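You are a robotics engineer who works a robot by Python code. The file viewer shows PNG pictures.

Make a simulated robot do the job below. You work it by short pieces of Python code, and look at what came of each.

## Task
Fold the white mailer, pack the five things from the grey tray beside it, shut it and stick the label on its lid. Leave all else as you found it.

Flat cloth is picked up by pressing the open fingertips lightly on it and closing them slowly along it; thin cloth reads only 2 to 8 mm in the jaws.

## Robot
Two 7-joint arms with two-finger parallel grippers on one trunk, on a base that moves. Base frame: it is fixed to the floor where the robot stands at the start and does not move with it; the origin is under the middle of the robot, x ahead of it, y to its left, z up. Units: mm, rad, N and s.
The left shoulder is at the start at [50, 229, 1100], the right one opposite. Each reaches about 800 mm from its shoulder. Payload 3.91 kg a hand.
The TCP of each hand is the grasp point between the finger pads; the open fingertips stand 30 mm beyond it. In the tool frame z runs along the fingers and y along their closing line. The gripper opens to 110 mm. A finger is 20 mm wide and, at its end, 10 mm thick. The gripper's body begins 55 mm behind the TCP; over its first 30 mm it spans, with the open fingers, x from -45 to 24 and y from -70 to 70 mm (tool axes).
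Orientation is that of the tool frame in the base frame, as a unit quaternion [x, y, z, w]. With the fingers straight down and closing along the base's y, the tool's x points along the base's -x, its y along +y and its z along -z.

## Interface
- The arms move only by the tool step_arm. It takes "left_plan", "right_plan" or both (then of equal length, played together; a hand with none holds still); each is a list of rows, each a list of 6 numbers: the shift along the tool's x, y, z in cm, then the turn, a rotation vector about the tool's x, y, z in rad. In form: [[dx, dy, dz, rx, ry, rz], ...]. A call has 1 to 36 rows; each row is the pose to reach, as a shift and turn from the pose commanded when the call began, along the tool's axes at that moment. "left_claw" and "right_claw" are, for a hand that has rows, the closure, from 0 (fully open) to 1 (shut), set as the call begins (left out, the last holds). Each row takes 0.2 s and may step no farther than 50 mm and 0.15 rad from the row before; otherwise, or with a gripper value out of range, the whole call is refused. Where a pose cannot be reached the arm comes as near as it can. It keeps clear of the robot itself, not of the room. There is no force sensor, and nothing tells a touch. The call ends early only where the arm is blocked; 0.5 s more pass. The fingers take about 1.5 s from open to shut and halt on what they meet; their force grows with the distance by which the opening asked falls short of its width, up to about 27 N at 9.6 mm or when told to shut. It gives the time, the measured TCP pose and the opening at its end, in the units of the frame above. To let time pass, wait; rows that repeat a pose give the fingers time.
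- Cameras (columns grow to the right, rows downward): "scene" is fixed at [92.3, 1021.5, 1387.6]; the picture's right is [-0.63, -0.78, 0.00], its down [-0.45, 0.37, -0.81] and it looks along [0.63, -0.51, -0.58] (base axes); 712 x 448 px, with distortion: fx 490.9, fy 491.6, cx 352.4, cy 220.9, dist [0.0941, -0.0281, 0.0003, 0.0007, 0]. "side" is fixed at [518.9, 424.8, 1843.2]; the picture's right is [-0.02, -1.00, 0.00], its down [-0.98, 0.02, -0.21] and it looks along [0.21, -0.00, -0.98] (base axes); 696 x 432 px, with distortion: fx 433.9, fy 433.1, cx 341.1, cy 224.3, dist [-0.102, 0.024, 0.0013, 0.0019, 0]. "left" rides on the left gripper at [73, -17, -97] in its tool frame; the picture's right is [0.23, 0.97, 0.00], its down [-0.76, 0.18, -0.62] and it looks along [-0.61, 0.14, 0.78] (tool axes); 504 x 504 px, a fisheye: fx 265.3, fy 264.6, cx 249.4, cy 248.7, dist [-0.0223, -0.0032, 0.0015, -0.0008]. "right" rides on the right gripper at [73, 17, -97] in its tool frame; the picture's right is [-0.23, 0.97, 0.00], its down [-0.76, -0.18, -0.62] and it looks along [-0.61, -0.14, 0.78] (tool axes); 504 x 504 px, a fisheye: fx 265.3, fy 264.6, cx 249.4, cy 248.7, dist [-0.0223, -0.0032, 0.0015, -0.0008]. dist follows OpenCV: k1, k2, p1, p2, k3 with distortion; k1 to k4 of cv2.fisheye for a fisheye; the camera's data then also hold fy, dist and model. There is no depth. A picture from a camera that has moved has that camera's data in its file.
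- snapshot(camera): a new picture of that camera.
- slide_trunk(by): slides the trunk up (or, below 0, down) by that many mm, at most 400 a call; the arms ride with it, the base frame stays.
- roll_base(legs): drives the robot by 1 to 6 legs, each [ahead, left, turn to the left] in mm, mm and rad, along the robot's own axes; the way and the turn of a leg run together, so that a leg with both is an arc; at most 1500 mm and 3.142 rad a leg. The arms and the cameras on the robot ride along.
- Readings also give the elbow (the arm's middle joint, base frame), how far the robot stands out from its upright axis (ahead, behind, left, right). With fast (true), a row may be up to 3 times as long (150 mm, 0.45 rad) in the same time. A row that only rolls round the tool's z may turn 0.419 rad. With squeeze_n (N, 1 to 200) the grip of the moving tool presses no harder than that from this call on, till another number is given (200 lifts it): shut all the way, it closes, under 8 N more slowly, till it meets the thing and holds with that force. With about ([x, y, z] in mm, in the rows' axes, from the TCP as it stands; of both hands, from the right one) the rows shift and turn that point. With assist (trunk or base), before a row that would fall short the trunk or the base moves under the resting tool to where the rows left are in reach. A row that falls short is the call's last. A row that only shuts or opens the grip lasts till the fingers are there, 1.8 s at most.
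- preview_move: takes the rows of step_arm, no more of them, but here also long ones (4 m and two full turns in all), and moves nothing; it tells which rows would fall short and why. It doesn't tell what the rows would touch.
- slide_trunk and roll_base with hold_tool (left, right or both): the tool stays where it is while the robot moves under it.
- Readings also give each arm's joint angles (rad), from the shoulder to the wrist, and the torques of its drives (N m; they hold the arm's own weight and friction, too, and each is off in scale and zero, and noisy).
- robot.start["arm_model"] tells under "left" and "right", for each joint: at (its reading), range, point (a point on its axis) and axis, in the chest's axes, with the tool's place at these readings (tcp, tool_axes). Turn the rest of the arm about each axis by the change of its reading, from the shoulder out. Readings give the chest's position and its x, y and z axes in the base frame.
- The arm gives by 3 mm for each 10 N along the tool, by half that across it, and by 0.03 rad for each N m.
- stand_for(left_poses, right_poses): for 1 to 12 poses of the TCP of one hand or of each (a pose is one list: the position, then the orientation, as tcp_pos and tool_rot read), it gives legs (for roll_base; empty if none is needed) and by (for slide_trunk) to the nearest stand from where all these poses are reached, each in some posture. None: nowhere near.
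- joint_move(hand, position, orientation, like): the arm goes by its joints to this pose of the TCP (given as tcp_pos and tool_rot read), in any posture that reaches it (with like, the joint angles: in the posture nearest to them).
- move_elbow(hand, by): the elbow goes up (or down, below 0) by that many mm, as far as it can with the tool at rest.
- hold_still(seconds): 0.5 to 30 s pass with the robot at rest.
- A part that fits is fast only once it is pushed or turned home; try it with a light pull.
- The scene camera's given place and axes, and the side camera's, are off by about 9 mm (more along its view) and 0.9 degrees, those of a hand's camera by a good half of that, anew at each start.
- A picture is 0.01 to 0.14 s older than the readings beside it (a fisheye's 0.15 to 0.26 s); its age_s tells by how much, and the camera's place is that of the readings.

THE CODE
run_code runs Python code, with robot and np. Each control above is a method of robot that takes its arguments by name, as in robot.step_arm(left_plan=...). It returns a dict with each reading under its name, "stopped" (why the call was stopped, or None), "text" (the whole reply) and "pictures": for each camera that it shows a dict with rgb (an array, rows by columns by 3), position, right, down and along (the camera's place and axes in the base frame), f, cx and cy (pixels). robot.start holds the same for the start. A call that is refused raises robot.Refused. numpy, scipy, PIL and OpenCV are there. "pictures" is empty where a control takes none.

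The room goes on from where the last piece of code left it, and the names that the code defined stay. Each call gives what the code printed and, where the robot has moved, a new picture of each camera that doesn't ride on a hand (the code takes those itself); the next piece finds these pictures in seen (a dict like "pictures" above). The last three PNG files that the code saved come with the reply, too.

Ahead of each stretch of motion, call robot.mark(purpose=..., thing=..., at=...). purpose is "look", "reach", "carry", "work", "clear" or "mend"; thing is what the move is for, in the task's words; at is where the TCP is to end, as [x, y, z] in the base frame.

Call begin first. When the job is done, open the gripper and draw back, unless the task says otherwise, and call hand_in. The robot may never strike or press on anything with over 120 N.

Request:
begin()

```text
The code runs in /workdir/runs/start0.
time: 0.0
left_tcp_pos: [319.2, 481.2, 1020.6]
left_tool_rot: [0.0, 1.0, 0.0, 0.0]
left_width: 110.1
left_joint angles: [-0.536, 1.475, 0.976, 1.913, 1.641, -2.011, 0.29]
left_joint torques: [5.21, 9.94, 5.73, -0.43, 0.01, -0.04, -0.04]
left_elbow: [53.0, 536.9, 1083.5]
right_tcp_pos: [410.1, 79.1, 986.8]
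right_tool_rot: [0.0, 1.0, 0.0, 0.0]
right_width: 110.1
right_joint angles: [1.806, 0.021, -1.595, 1.468, -1.333, 1.576, -1.696]
right_joint torques: [18.01, 1.16, 6.72, 0.01, -0.13, 0.18, 0.24]
right_elbow: [349.8, -216.3, 1171.6]
trunk travel left (down, up): [-320.0, 183.0]
robot x, y, heading: [-1.4, 1.5, -0.001]
stands out: [454.0, 295.0, 595.0, 295.0]
chest position: [-0.4, -0.2, 1099.6]
chest axes: [[1.0, 0.0, 0.0], [0.0, 1.0, 0.0], [0.0, 0.0, 1.0]]
at 0 s; pictures: scene, side
```

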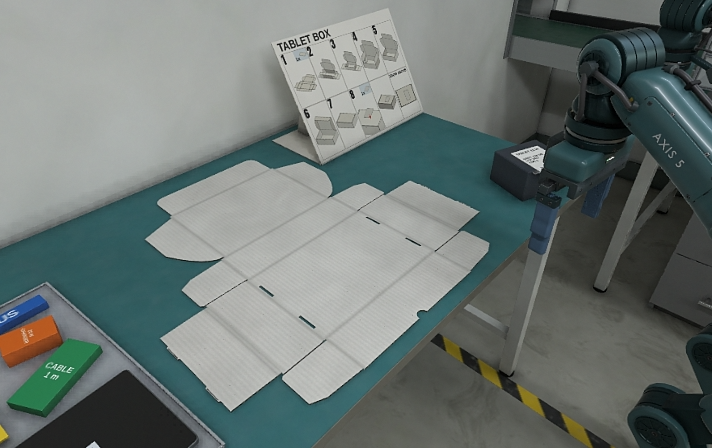

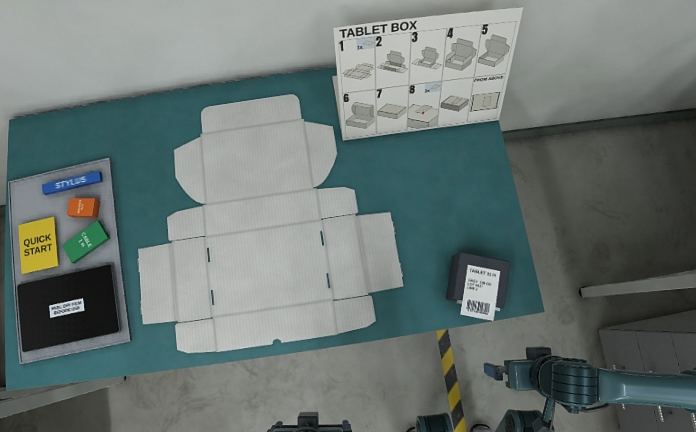

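```python
import cv2, json
from PIL import Image
print(robot.start.keys())
for k,v in robot.start.items():
    if k not in ('pictures',): print(k, v)
P0=robot.start['pictures']
for k,v in P0.items():
    print(k,{a:b for a,b in v.items() if a!='rgb'})
def save(img,name,box=None,s=1):
    im=Image.fromarray(img)
    if box: im=im.crop(box)
    if s!=1: im=im.resize((int(im.width*s),int(im.height*s)),Image.LANCZOS)
    im.save(name)
save(P0['side']['rgb'],'card.png',(320,0,540,150),6)
save(P0['scene']['rgb'],'card2.png',(260,0,440,170),6)
save(P0['side']['rgb'],'side.png',None,2.5)
```

```text
dict_keys(['stopped', 'text', 'time', 'left_tcp_pos', 'left_tool_rot', 'left_width', 'left_joint angles', 'left_joint torques', 'left_elbow', 'right_tcp_pos', 'right_tool_rot', 'right_width', 'right_joint angles', 'right_joint torques', 'right_elbow', 'trunk travel left (down, up)', 'robot x, y, heading', 'stands out', 'chest position', 'chest axes', 'pictures', 'arm_model'])
stopped None
text time: 0.0
left_tcp_pos: [319.2, 481.2, 1020.6]
left_tool_rot: [0.0, 1.0, 0.0, 0.0]
left_width: 110.1
left_joint angles: [-0.536, 1.475, 0.976, 1.913, 1.641, -2.011, 0.29]
left_joint torques: [5.21, 9.94, 5.73, -0.43, 0.01, -0.04, -0.04]
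left_elbow: [53.0, 536.9, 1083.5]
right_tcp_pos: [410.1, 79.1, 986.8]
right_tool_rot: [0.0, 1.0, 0.0, 0.0]
right_width: 110.1
right_joint angles: [1.806, 0.021, -1.595, 1.468, -1.333, 1.576, -1.696]
right_joint torques: [18.01, 1.16, 6.72, 0.01, -0.13, 0.18, 0.24]
right_elbow: [349.8, -216.3, 1171.6]
trunk travel left (down, up): [-320.0, 183.0]
robot x, y, heading: [-1.4, 1.5, -0.001]
stands out: [454.0, 295.0, 595.0, 295.0]
chest position: [-0.4, -0.2, 1099.6]
chest axes: [[1.0, 0.0, 0.0], [0.0, 1.0, 0.0], [0.0, 0.0, 1.0]]
time 0.0
left_tcp_pos [319.2, 481.2, 1020.6]
left_tool_rot [0.0, 1.0, 0.0, 0.0]
left_width 110.1
left_joint angles [-0.536, 1.475, 0.976, 1.913, 1.641, -2.011, 0.29]
left_joint torques [5.21, 9.94, 5.73, -0.43, 0.01, -0.04, -0.04]
left_elbow [53.0, 536.9, 1083.5]
right_tcp_pos [410.1, 79.1, 986.8]
right_tool_rot [0.0, 1.0, 0.0, 0.0]
right_width 110.1
right_joint angles [1.806, 0.021, -1.595, 1.468, -1.333, 1.576, -1.696]
right_joint torques [18.01, 1.16, 6.72, 0.01, -0.13, 0.18, 0.24]
right_elbow [349.8, -216.3, 1171.6]
trunk travel left (down, up) [-320.0, 183.0]
robot x, y, heading [-1.4, 1.5, -0.001]
stands out [454.0, 295.0, 595.0, 295.0]
chest position [-0.4, -0.2, 1099.6]
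chest axes [[1.0, 0.0, 0.0], [0.0, 1.0, 0.0], [0.0, 0.0, 1.0]]
arm_model {'left': {'at': [-0.53634, 1.4748, 0.97564, 1.91236, 1.64131, -2.0101, 0.2892], 'range': [[-1.15192, 2.96706], [-0.40143, 2.56563], [-2.56563, 2.56563], [0.03491, 2.51327], [-2.86234, 2.86234], [-2.00713, 2.00713], [-3.00197, 3.00197]], 'point': [[50.0, 164.6, 0.0], [50.0, 229.0, 0.0], [45.4, 321.6, -7.7], [52.9, 539.2, -17.1], [141.3, 533.6, 25.0], [318.2, 480.8, 111.8], [318.2, 480.8, 56.8]], 'axis': [[0.0, -1.0, 0.0], [0.8596, 0.0, -0.511], [0.049, -0.9954, 0.0823], [0.4266, -0.0537, -0.9028], [-0.8673, 0.2588, -0.4252], [-0.2859, -0.9583, 0.0], [0.0, 0.0, 1.0]], 'slides': [False, False, False, False, False, False, False], 'tcp': [318.2, 480.8, -78.2], 'tool_axes': [[-1.0, 0.0007, 0.0], [0.0007, 1.0, 0.0], [0.0, 0.0, -1.0]]}, 'right': {'at': [1.80676, 0.02164, -1.59506, 1.46869, -1.33413, 1.57638, -1.69681], 'range': [[-1.15192, 2.96706], [-0.40143, 2.56563], [-2.56563, 2.56563], [0.03491, 2.51327], [-2.86234, 2.86234], [-2.00713, 2.00713], [-3.00197, 3.00197]], 'point': [[50.0, -164.6, 0.0], [50.0, -229.0, 0.0], [140.4, -231.0, 21.7], [351.9, -215.7, 72.1], [383.2, -123.0, 77.3], [408.9, 79.4, 78.4], [408.9, 79.4, 23.4]], 'axis': [[0.0, -1.0, 0.0], [0.2338, 0.0, -0.9723], [0.9721, -0.0217, 0.2338], [-0.2332, 0.0242, 0.9721], [0.1257, 0.992, 0.0055], [-0.9921, 0.1257, 0.0001], [-0.0001, -0.0001, -1.0]], 'slides': [False, False, False, False, False, False, False], 'tcp': [408.9, 79.4, -111.6], 'tool_axes': [[-1.0, 0.0, 0.0001], [0.0, 1.0, -0.0001], [-0.0001, -0.0001, -1.0]]}}
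scene {'position': array([  92.3, 1021.5, 1387.6]), 'right': array([-0.632, -0.775,  0.   ]), 'down': array([-0.4527,  0.3691, -0.8117]), 'along': array([ 0.629 , -0.513 , -0.5841]), 'f': 490.9, 'cx': 352.4, 'cy': 220.9, 'fy': 491.6, 'dist': array([ 0.0941, -0.0281,  0.0003,  0.0007,  0.    ]), 'model': 'radial', 'age_s': 0.116}
right {'position': array([ 336.7,   97. , 1085.8]), 'right': array([2.287e-01, 9.734e-01, 5.000e-04]), 'down': array([ 0.7608, -0.1792,  0.6238]), 'along': array([ 0.6073, -0.1423, -0.7816]), 'f': 265.3, 'cx': 249.4, 'cy': 248.7, 'fy': 264.6, 'dist': array([-0.0223, -0.0032,  0.0015, -0.0008]), 'model': 'fisheye', 'age_s': 0.214}
left {'position': array([ 245.8,  461.9, 1118.3]), 'right': array([-0.2277,  0.9737,  0.001 ]), 'down': array([0.7626, 0.1776, 0.6221]), 'along': array([ 0.6056,  0.1424, -0.783 ]), 'f': 265.3, 'cx': 249.4, 'cy': 248.7, 'fy': 264.6, 'dist': array([-0.0223, -0.0032,  0.0015, -0.0008]), 'model': 'fisheye', 'age_s': 0.168}
side {'position': array([ 518.9,  424.8, 1843.2]), 'right': array([-0.0228, -0.9997,  0.    ]), 'down': array([-0.9764,  0.0222, -0.2149]), 'along': array([ 0.2149, -0.0049, -0.9766]), 'f': 433.9, 'cx': 341.1, 'cy': 224.3, 'fy': 433.1, 'dist': array([-0.102 ,  0.024 ,  0.0013,  0.0019,  0.    ]), 'model': 'radial', 'age_s': 0.116}
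at 0 s; pictures: card.png, card2.png, side.png
```

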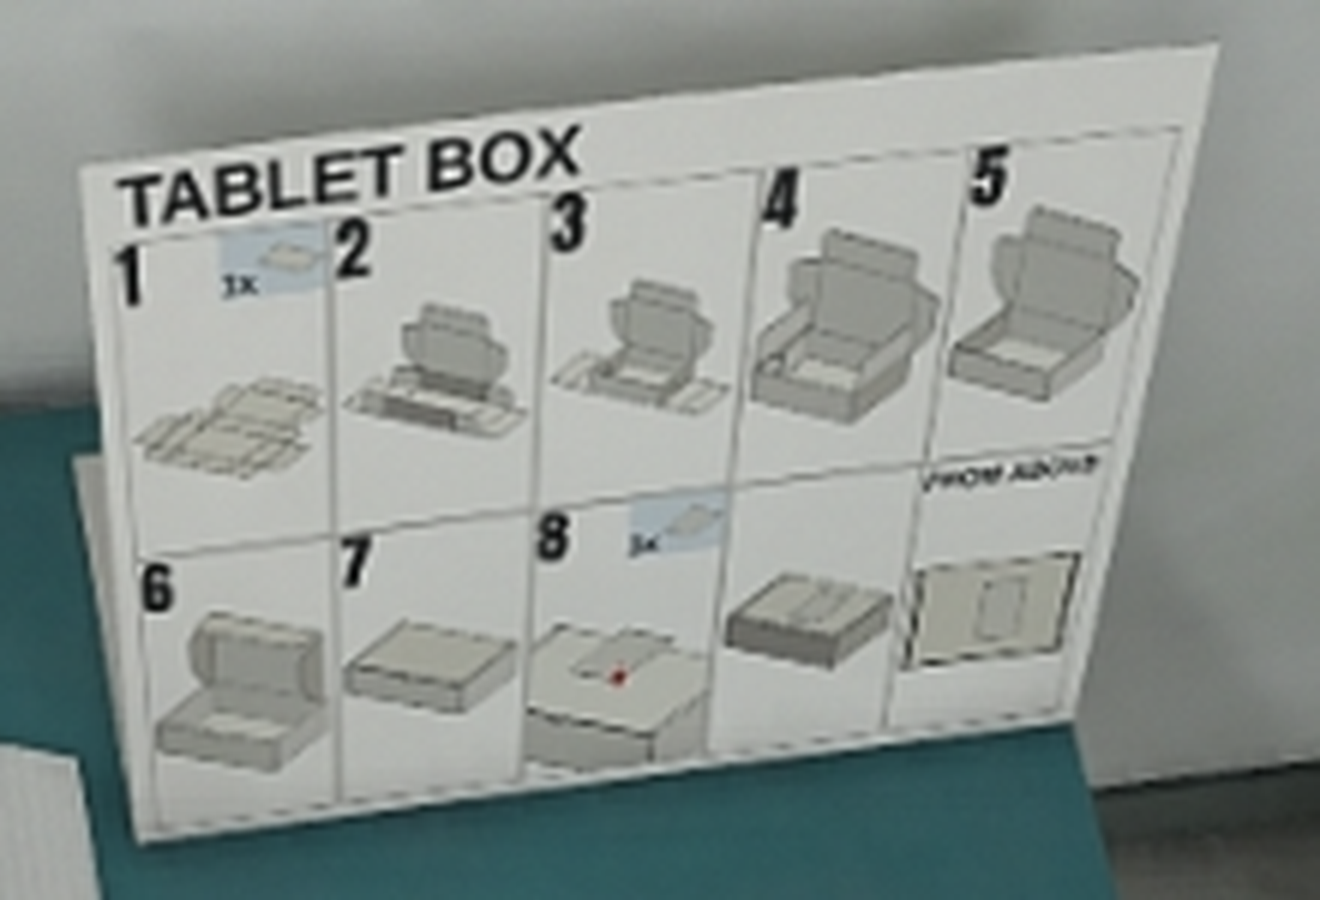

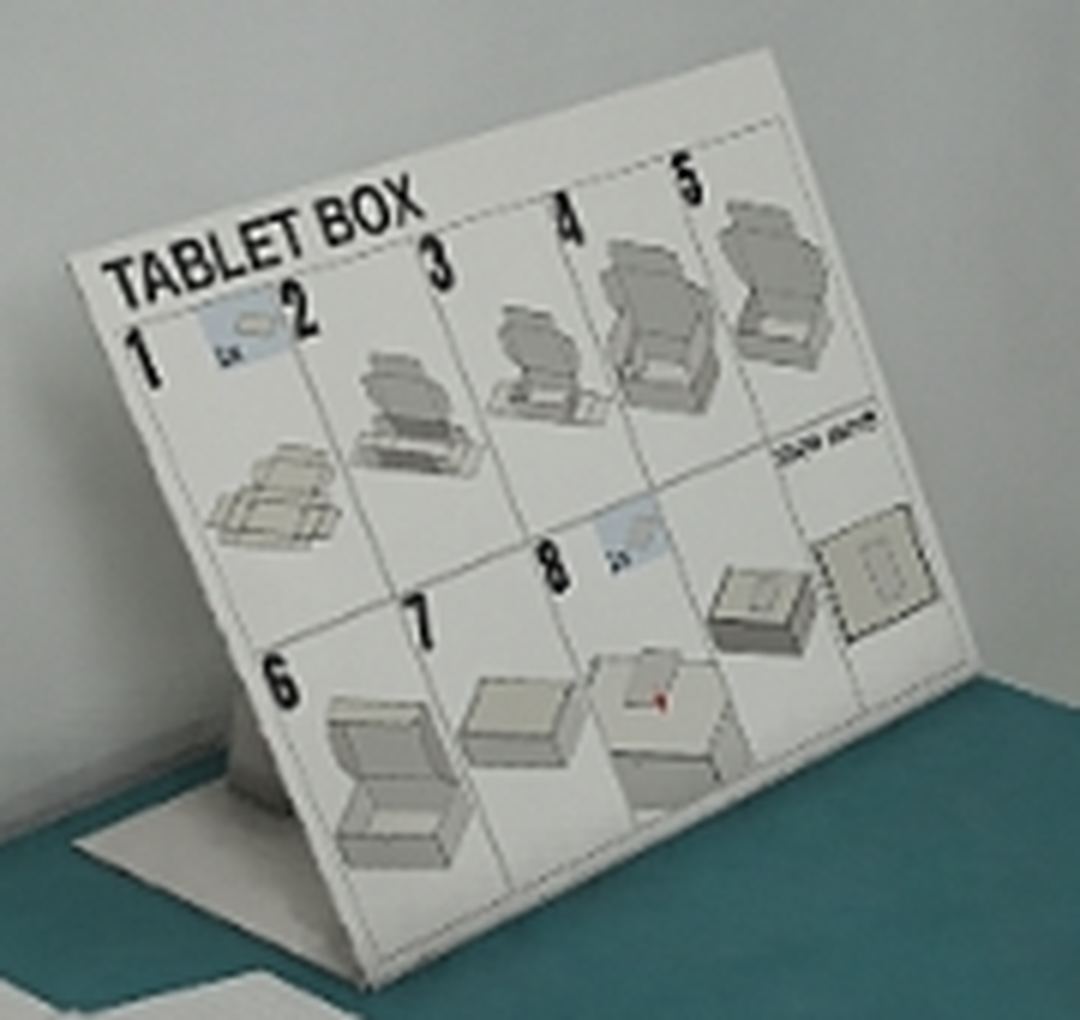

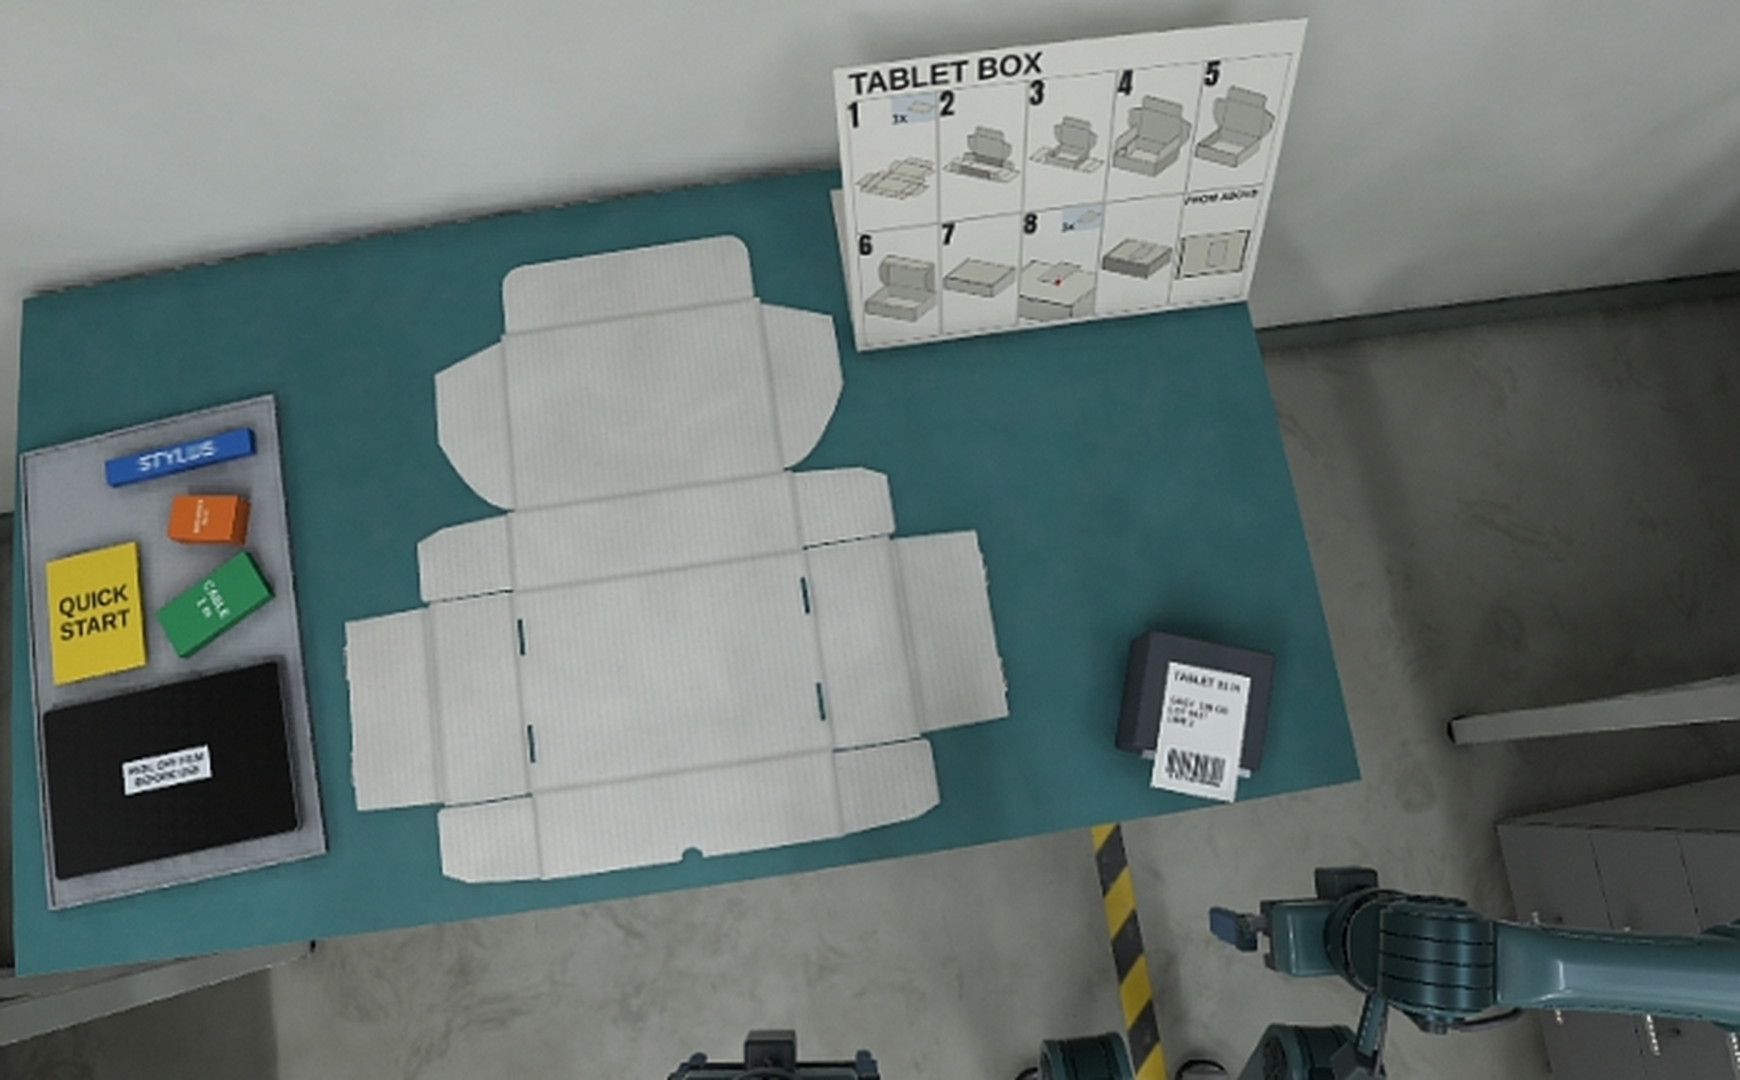

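```python
save(P0['left']['rgb'],'l.png',None,2)
save(P0['right']['rgb'],'r.png',None,2)
save(P0['scene']['rgb'],'sc.png',None,2.5)
```

```text
at 0 s; pictures: l.png, r.png, sc.png
```

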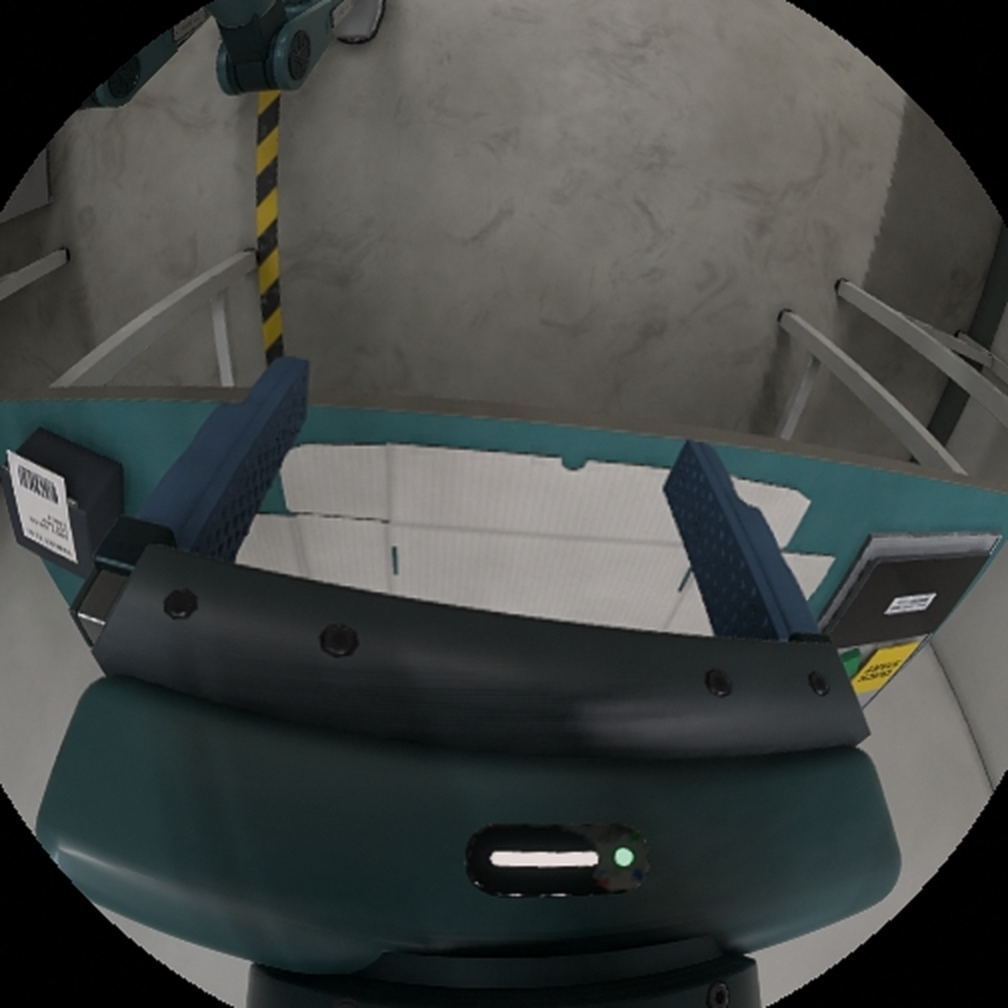

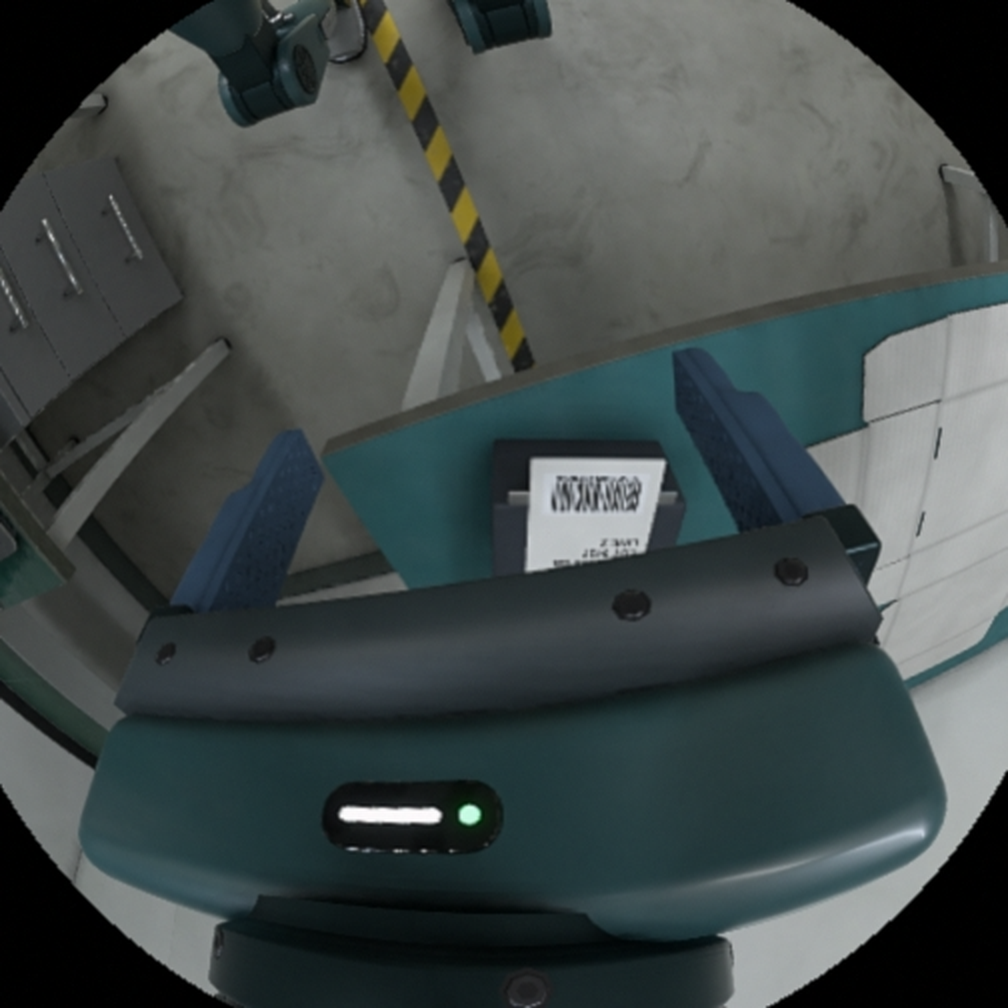

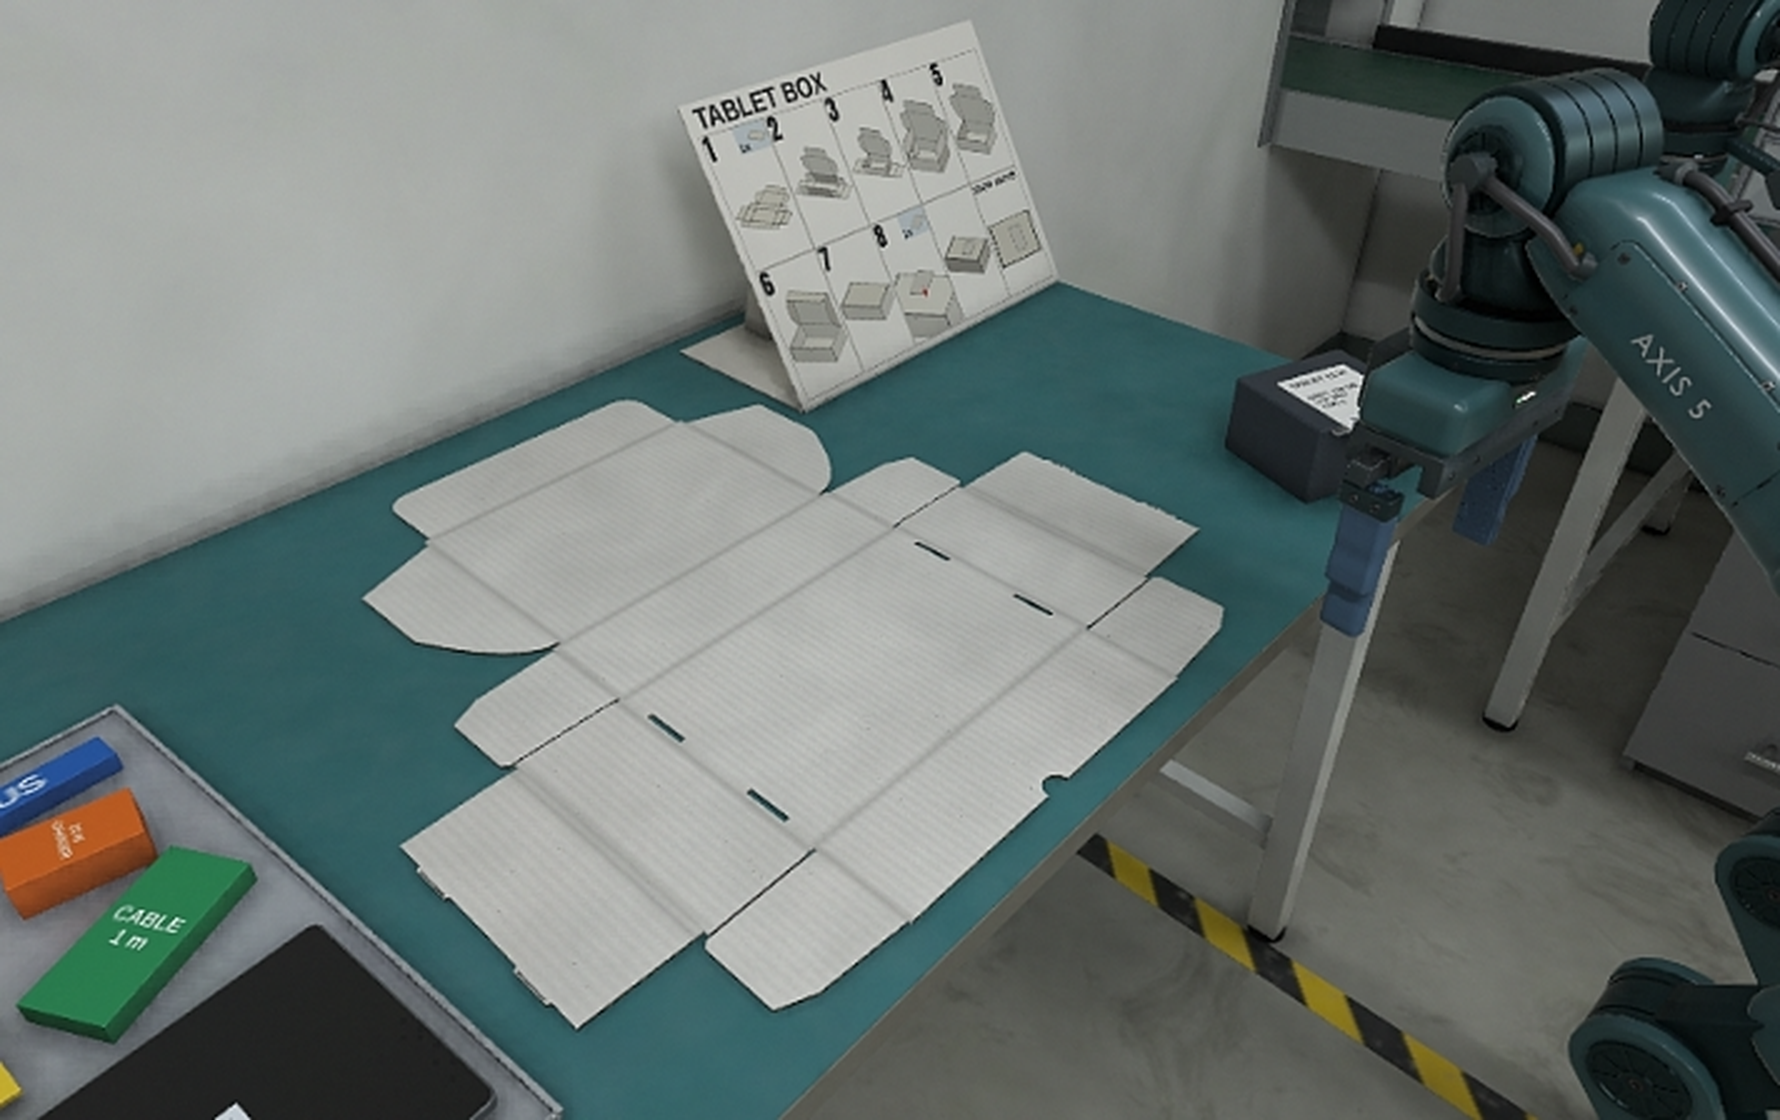

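```python
from scipy.spatial.transform import Rotation as Rot
from scipy.optimize import least_squares
from PIL import ImageDraw
np.set_printoptions(precision=3,suppress=True,linewidth=160)
def Kof(c): return np.array([[c['f'],0,c['cx']],[0,c['fy'],c['cy']],[0,0,1.]])
def Rof(c): 
    R=np.array([c['right'],c['down'],c['along']],float)
    u,s,vt=np.linalg.svd(R); return u@vt
def proj(c,X):
    X=np.atleast_2d(np.array(X,float)); Y=(X-c['position'])@Rof(c).T
    if c['model']=='fisheye':
        r=np.hypot(Y[:,0],Y[:,1]); th=np.arctan2(r,Y[:,2]); k=c['dist']
        td=th*(1+k[0]*th**2+k[1]*th**4+k[2]*th**6+k[3]*th**8)
        s=td/np.maximum(r,1e-9)
        return np.c_[c['cx']+c['f']*Y[:,0]*s,c['cy']+c['fy']*Y[:,1]*s]
    x=Y[:,0]/Y[:,2];y=Y[:,1]/Y[:,2];k1,k2,p1,p2,k3=c['dist'];r2=x*x+y*y
    f=1+k1*r2+k2*r2**2+k3*r2**3
    xd=x*f+2*p1*x*y+p2*(r2+2*x*x); yd=y*f+p1*(r2+2*y*y)+2*p2*x*y
    return np.c_[c['cx']+c['f']*xd,c['cy']+c['fy']*yd]
def ray(c,uv):
    u,v=uv
    if c['model']=='fisheye':
        x=(u-c['cx'])/c['f'];y=(v-c['cy'])/c['fy'];td=np.hypot(x,y);th=td;k=c['dist']
        for i in range(30): th=td/(1+k[0]*th**2+k[1]*th**4+k[2]*th**6+k[3]*th**8)
        d=np.array([np.sin(th)*x/max(td,1e-9),np.sin(th)*y/max(td,1e-9),np.cos(th)])
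    else:
        p=cv2.undistortPointsIter(np.array([[[u,v]]],float),Kof(c),np.array(c['dist']),None,None,(3,50,1e-9))[0,0]
        d=np.array([p[0],p[1],1.]);d/=np.linalg.norm(d)
    return Rof(c).T@d
def onz(c,uv,z):
    d=ray(c,uv);t=(z-c['position'][2])/d[2];return c['position']+t*d
def tri(obs):
    A=np.zeros((3,3));b=np.zeros(3)
    for c,uv in obs:
        d=ray(c,uv);M=np.eye(3)-np.outer(d,d);A+=M;b+=M@c['position']
    X=np.linalg.solve(A,b)
    return X,[float(np.linalg.norm(np.cross(X-c['position'],ray(c,uv)))) for c,uv in obs]
def crop(img,name,box,s,grid=10,marks=None):
    x0,y0,x1,y1=box
    im=Image.fromarray(img).crop(box).resize((int((x1-x0)*s),int((y1-y0)*s)),Image.BICUBIC)
    d=ImageDraw.Draw(im)
    if grid:
        for x in range((x0//grid+1)*grid,x1,grid):
            X=(x-x0+.5)*s; d.line([X,0,X,8],fill=(255,0,0)); 
            if x%(grid*2)==0:d.text((X+2,8),str(x),fill=(255,0,0))
        for y in range((y0//grid+1)*grid,y1,grid):
            Y=(y-y0+.5)*s; d.line([0,Y,8,Y],fill=(255,0,0)); 
            if y%(grid*2)==0:d.text((10,Y-5),str(y),fill=(255,0,0))
    if marks is not None:
        for (u,v) in marks:
            X=(u-x0+.5)*s;Y=(v-y0+.5)*s
            d.ellipse([X-2,Y-2,X+2,Y+2],outline=(255,0,0))
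    im.save(name)
crop(P0['side']['rgb'],'a.png',(125,200,415,365),6)
crop(P0['side']['rgb'],'b.png',(125,85,415,250),6)
crop(P0['scene']['rgb'],'c.png',(135,150,505,420),4.5)
```

```text
at 0 s; pictures: a.png, b.png, c.png
```

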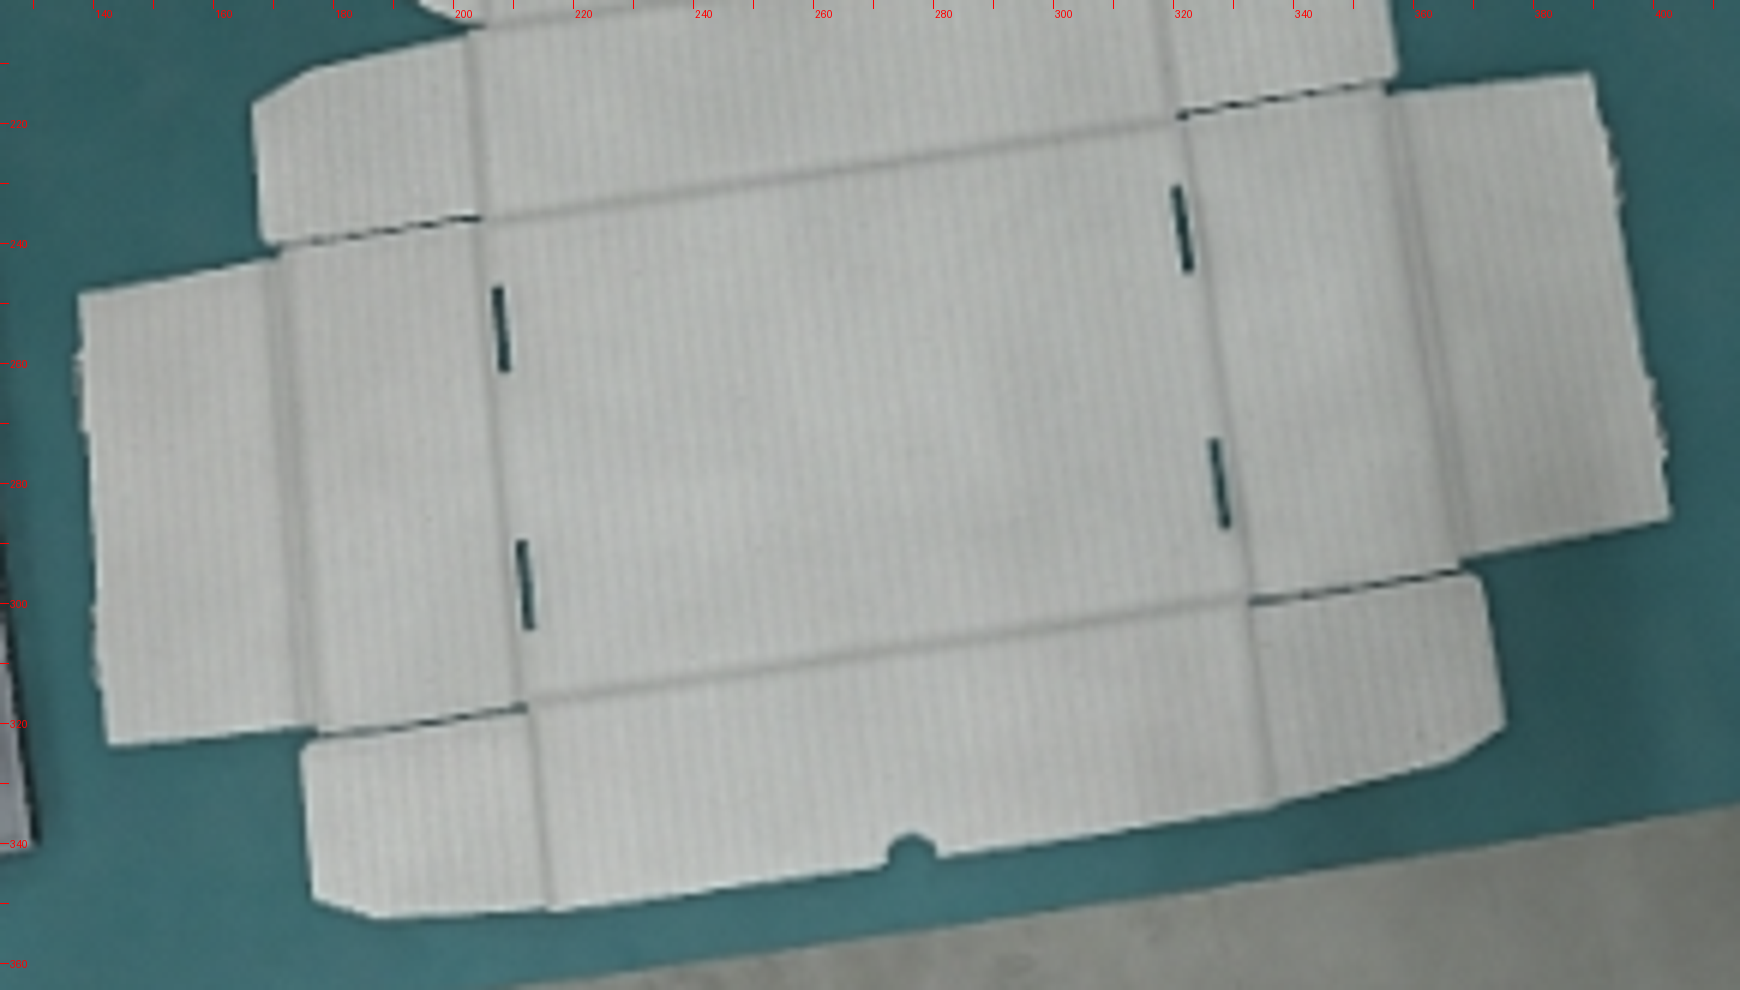

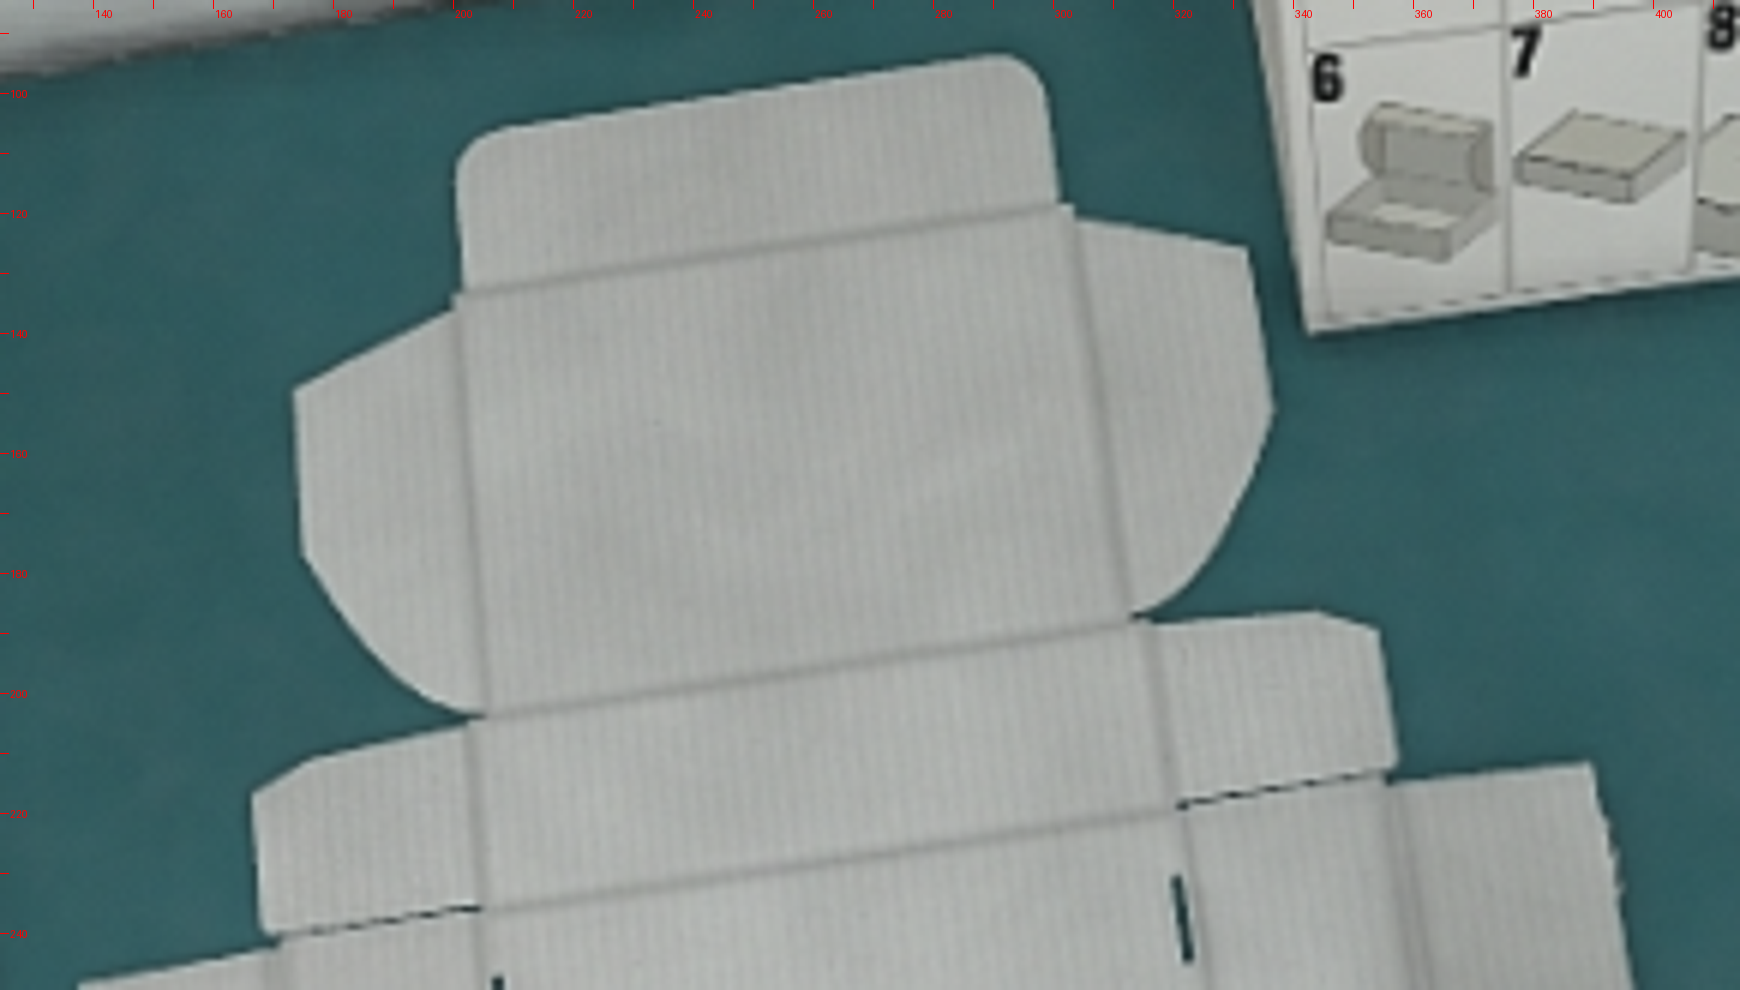

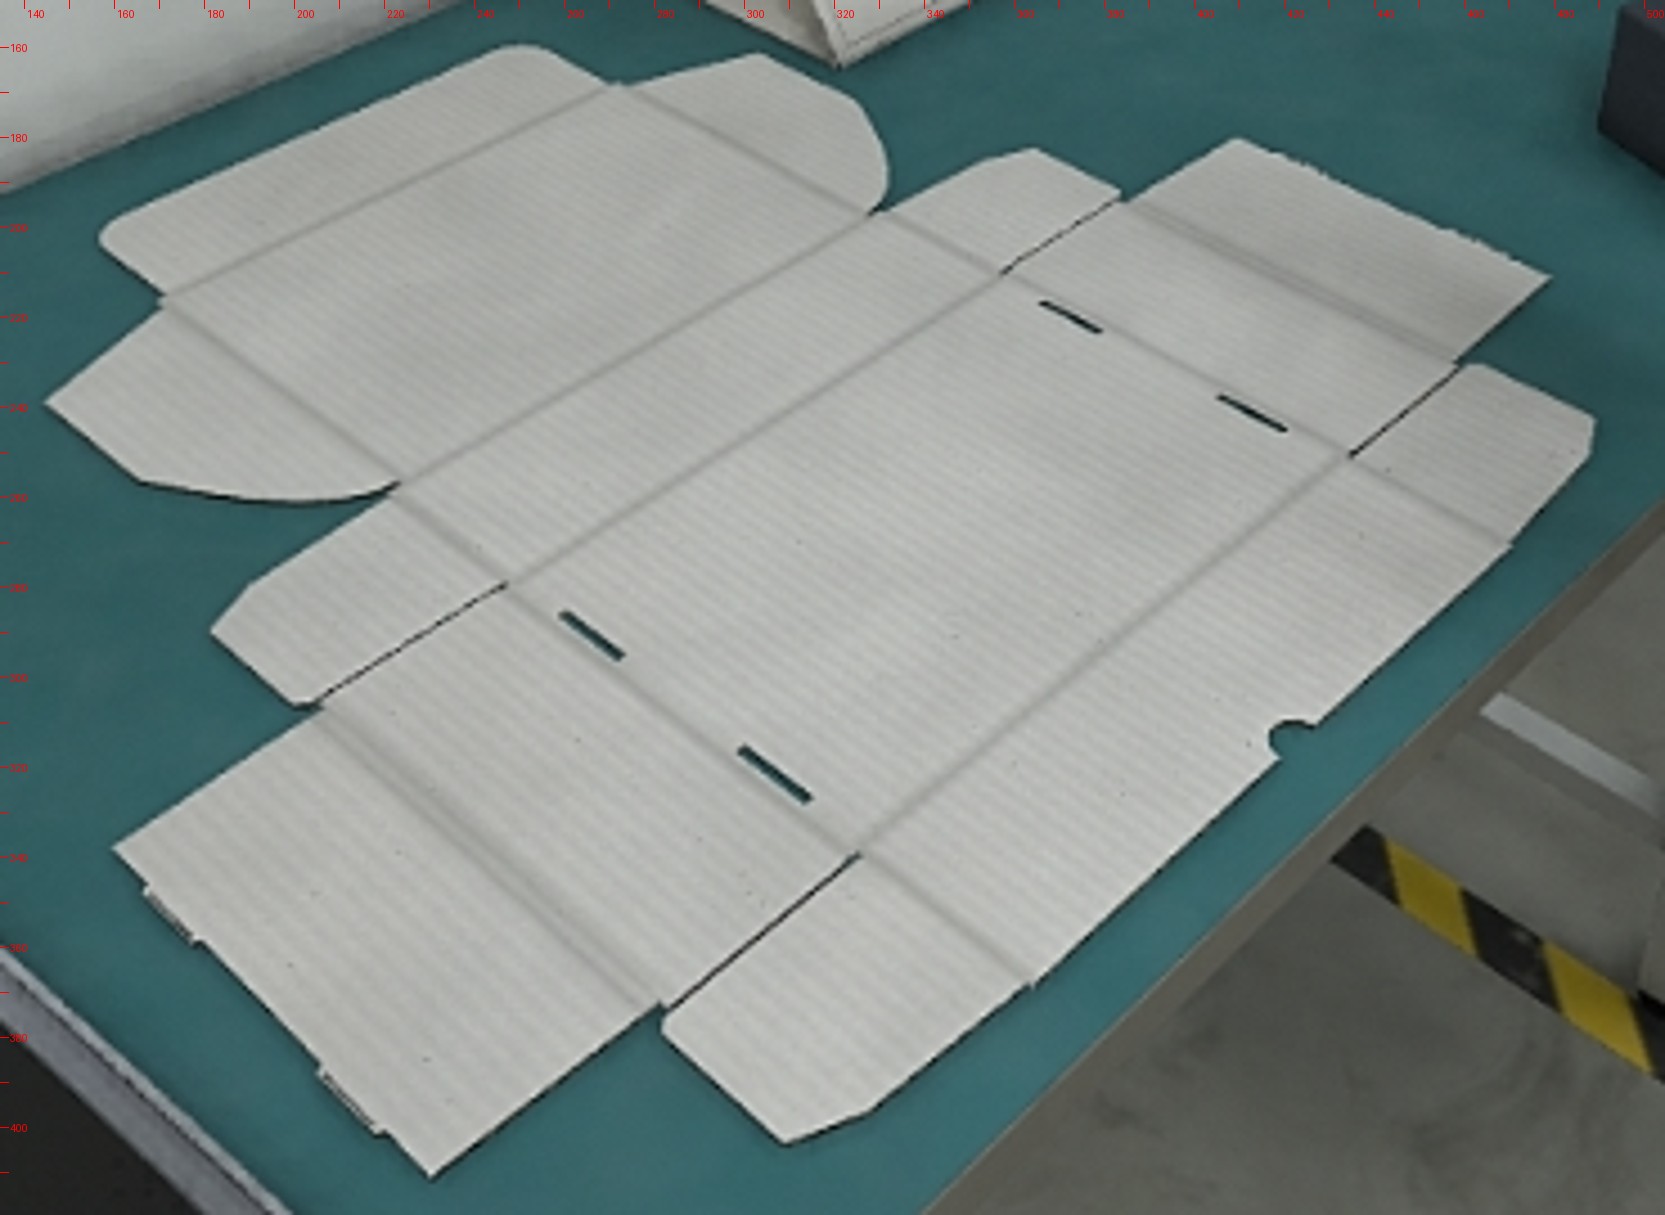

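```python
def cv_(o,s): return lambda X,Y:(o[0]+X/s-.5,o[1]+Y/s-.5)
a=cv_((125,200),6);b=cv_((125,85),6);c=cv_((135,150),4.5)
pts={
'sLBf':(a(497,287),c(563,613)),'sLBn':(a(505,372),c(623,657)),
'sLFf':(a(521,541),c(741,748)),'sLFn':(a(529,630),c(809,800)),
'sRBf':(a(1177,186),c(1041,302)),'sRBn':(a(1189,272),c(1101,331)),
'sRFf':(a(1214,439),c(1218,397)),'sRFn':(a(1226,528),c(1286,430)),
'iLf':(a(79,295),c(113,847)),'iLn':(a(108,745),c(431,1177)),
'iRf':(a(1591,72),c(1238,138)),'iRn':(a(1671,517),c(1551,277)),
'LB':(a(482,217),c(506,585)),'LF':(a(527,707),c(859,855)),'RB':(a(1178,117),c(1002,272)),'RF':(a(1250,602),c(1351,456)),
'fwL':(a(552,910),c(1033,988)),'fwR':(a(1277,803),c(1512,546)),
'lfL':(b(294,391),c(45,402)),'lfR':(b(1247,248),c(759,53)),
'lidL':(b(455,297),c(159,301)),'lidR':(b(1073,205),c(620,82)),
'ebL':(b(252,795),c(210,631)),'ebR':(b(1379,630),c(1035,148)),
'efL':(a(313,898),c(787,1143)),'efR':(a(1506,723),c(1595,419)),
}
for k,(p,q) in pts.items():
    X,e=tri([(P0['side'],p),(P0['scene'],q)]);print(k,X.round(1),np.round(e,1))
crop(P0['left']['rgb'],'a.png',(100,190,440,340),5)
crop(P0['right']['rgb'],'b.png',(384,130,504,360),6)
crop(P0['right']['rgb'],'c.png',(150,170,370,310),7)
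```

```text
sLBf [695.4 748.6 788.8] [6.3 6.3]
sLBn [659.6 743.6 789.1] [6.6 6.6]
sLFf [590.7 735.1 789.7] [5.8 5.8]
sLFn [554.7 730.5 789.9] [5.9 5.9]
sRBf [732.7 467.8 791. ] [4.1 4.1]
sRBn [696.1 463.2 792.7] [4.3 4.3]
sRFf [627.8 454.5 791. ] [3.9 3.9]
sRFn [591.4 450.  792.8] [4.3 4.3]
iLf [695.4 927.3 787.2] [7.7 7.7]
iLn [509.5 903.  788.1] [7.4 7.4]
iRf [776.9 295.4 793.7] [3.7 3.7]
iRn [592.1 272.2 794.3] [3.3 3.3]
LB [725.7 756.8 787. ] [6.2 6.2]
LF [524.1 731.  788.8] [5.8 5.8]
RB [761.8 467.1 792.1] [3.8 3.8]
RF [561.8 441.1 792.5] [4.2 4.2]
fwL [444.4 719.4 788.1] [5.6 5.6]
fwR [482.7 432.2 791.4] [4.2 4.2]
lfL [959.6 852.6 786.6] [6.8 6.8]
lfR [1013.3  433.9  791.5] [3.9 3.9]
lidL [1002.2  783.4  786.3] [6.1 6.1]
lidR [1036.3  510.   790.3] [4.3 4.3]
ebL [775.9 857.8 787.3] [7.1 7.1]
ebR [836.8 382.  792.8] [3.2 3.2]
efL [448.9 815.  790. ] [6.8 6.8]
efR [512.3 341.4 792.9] [3.4 3.4]
at 0 s; pictures: a.png, b.png, c.png
```

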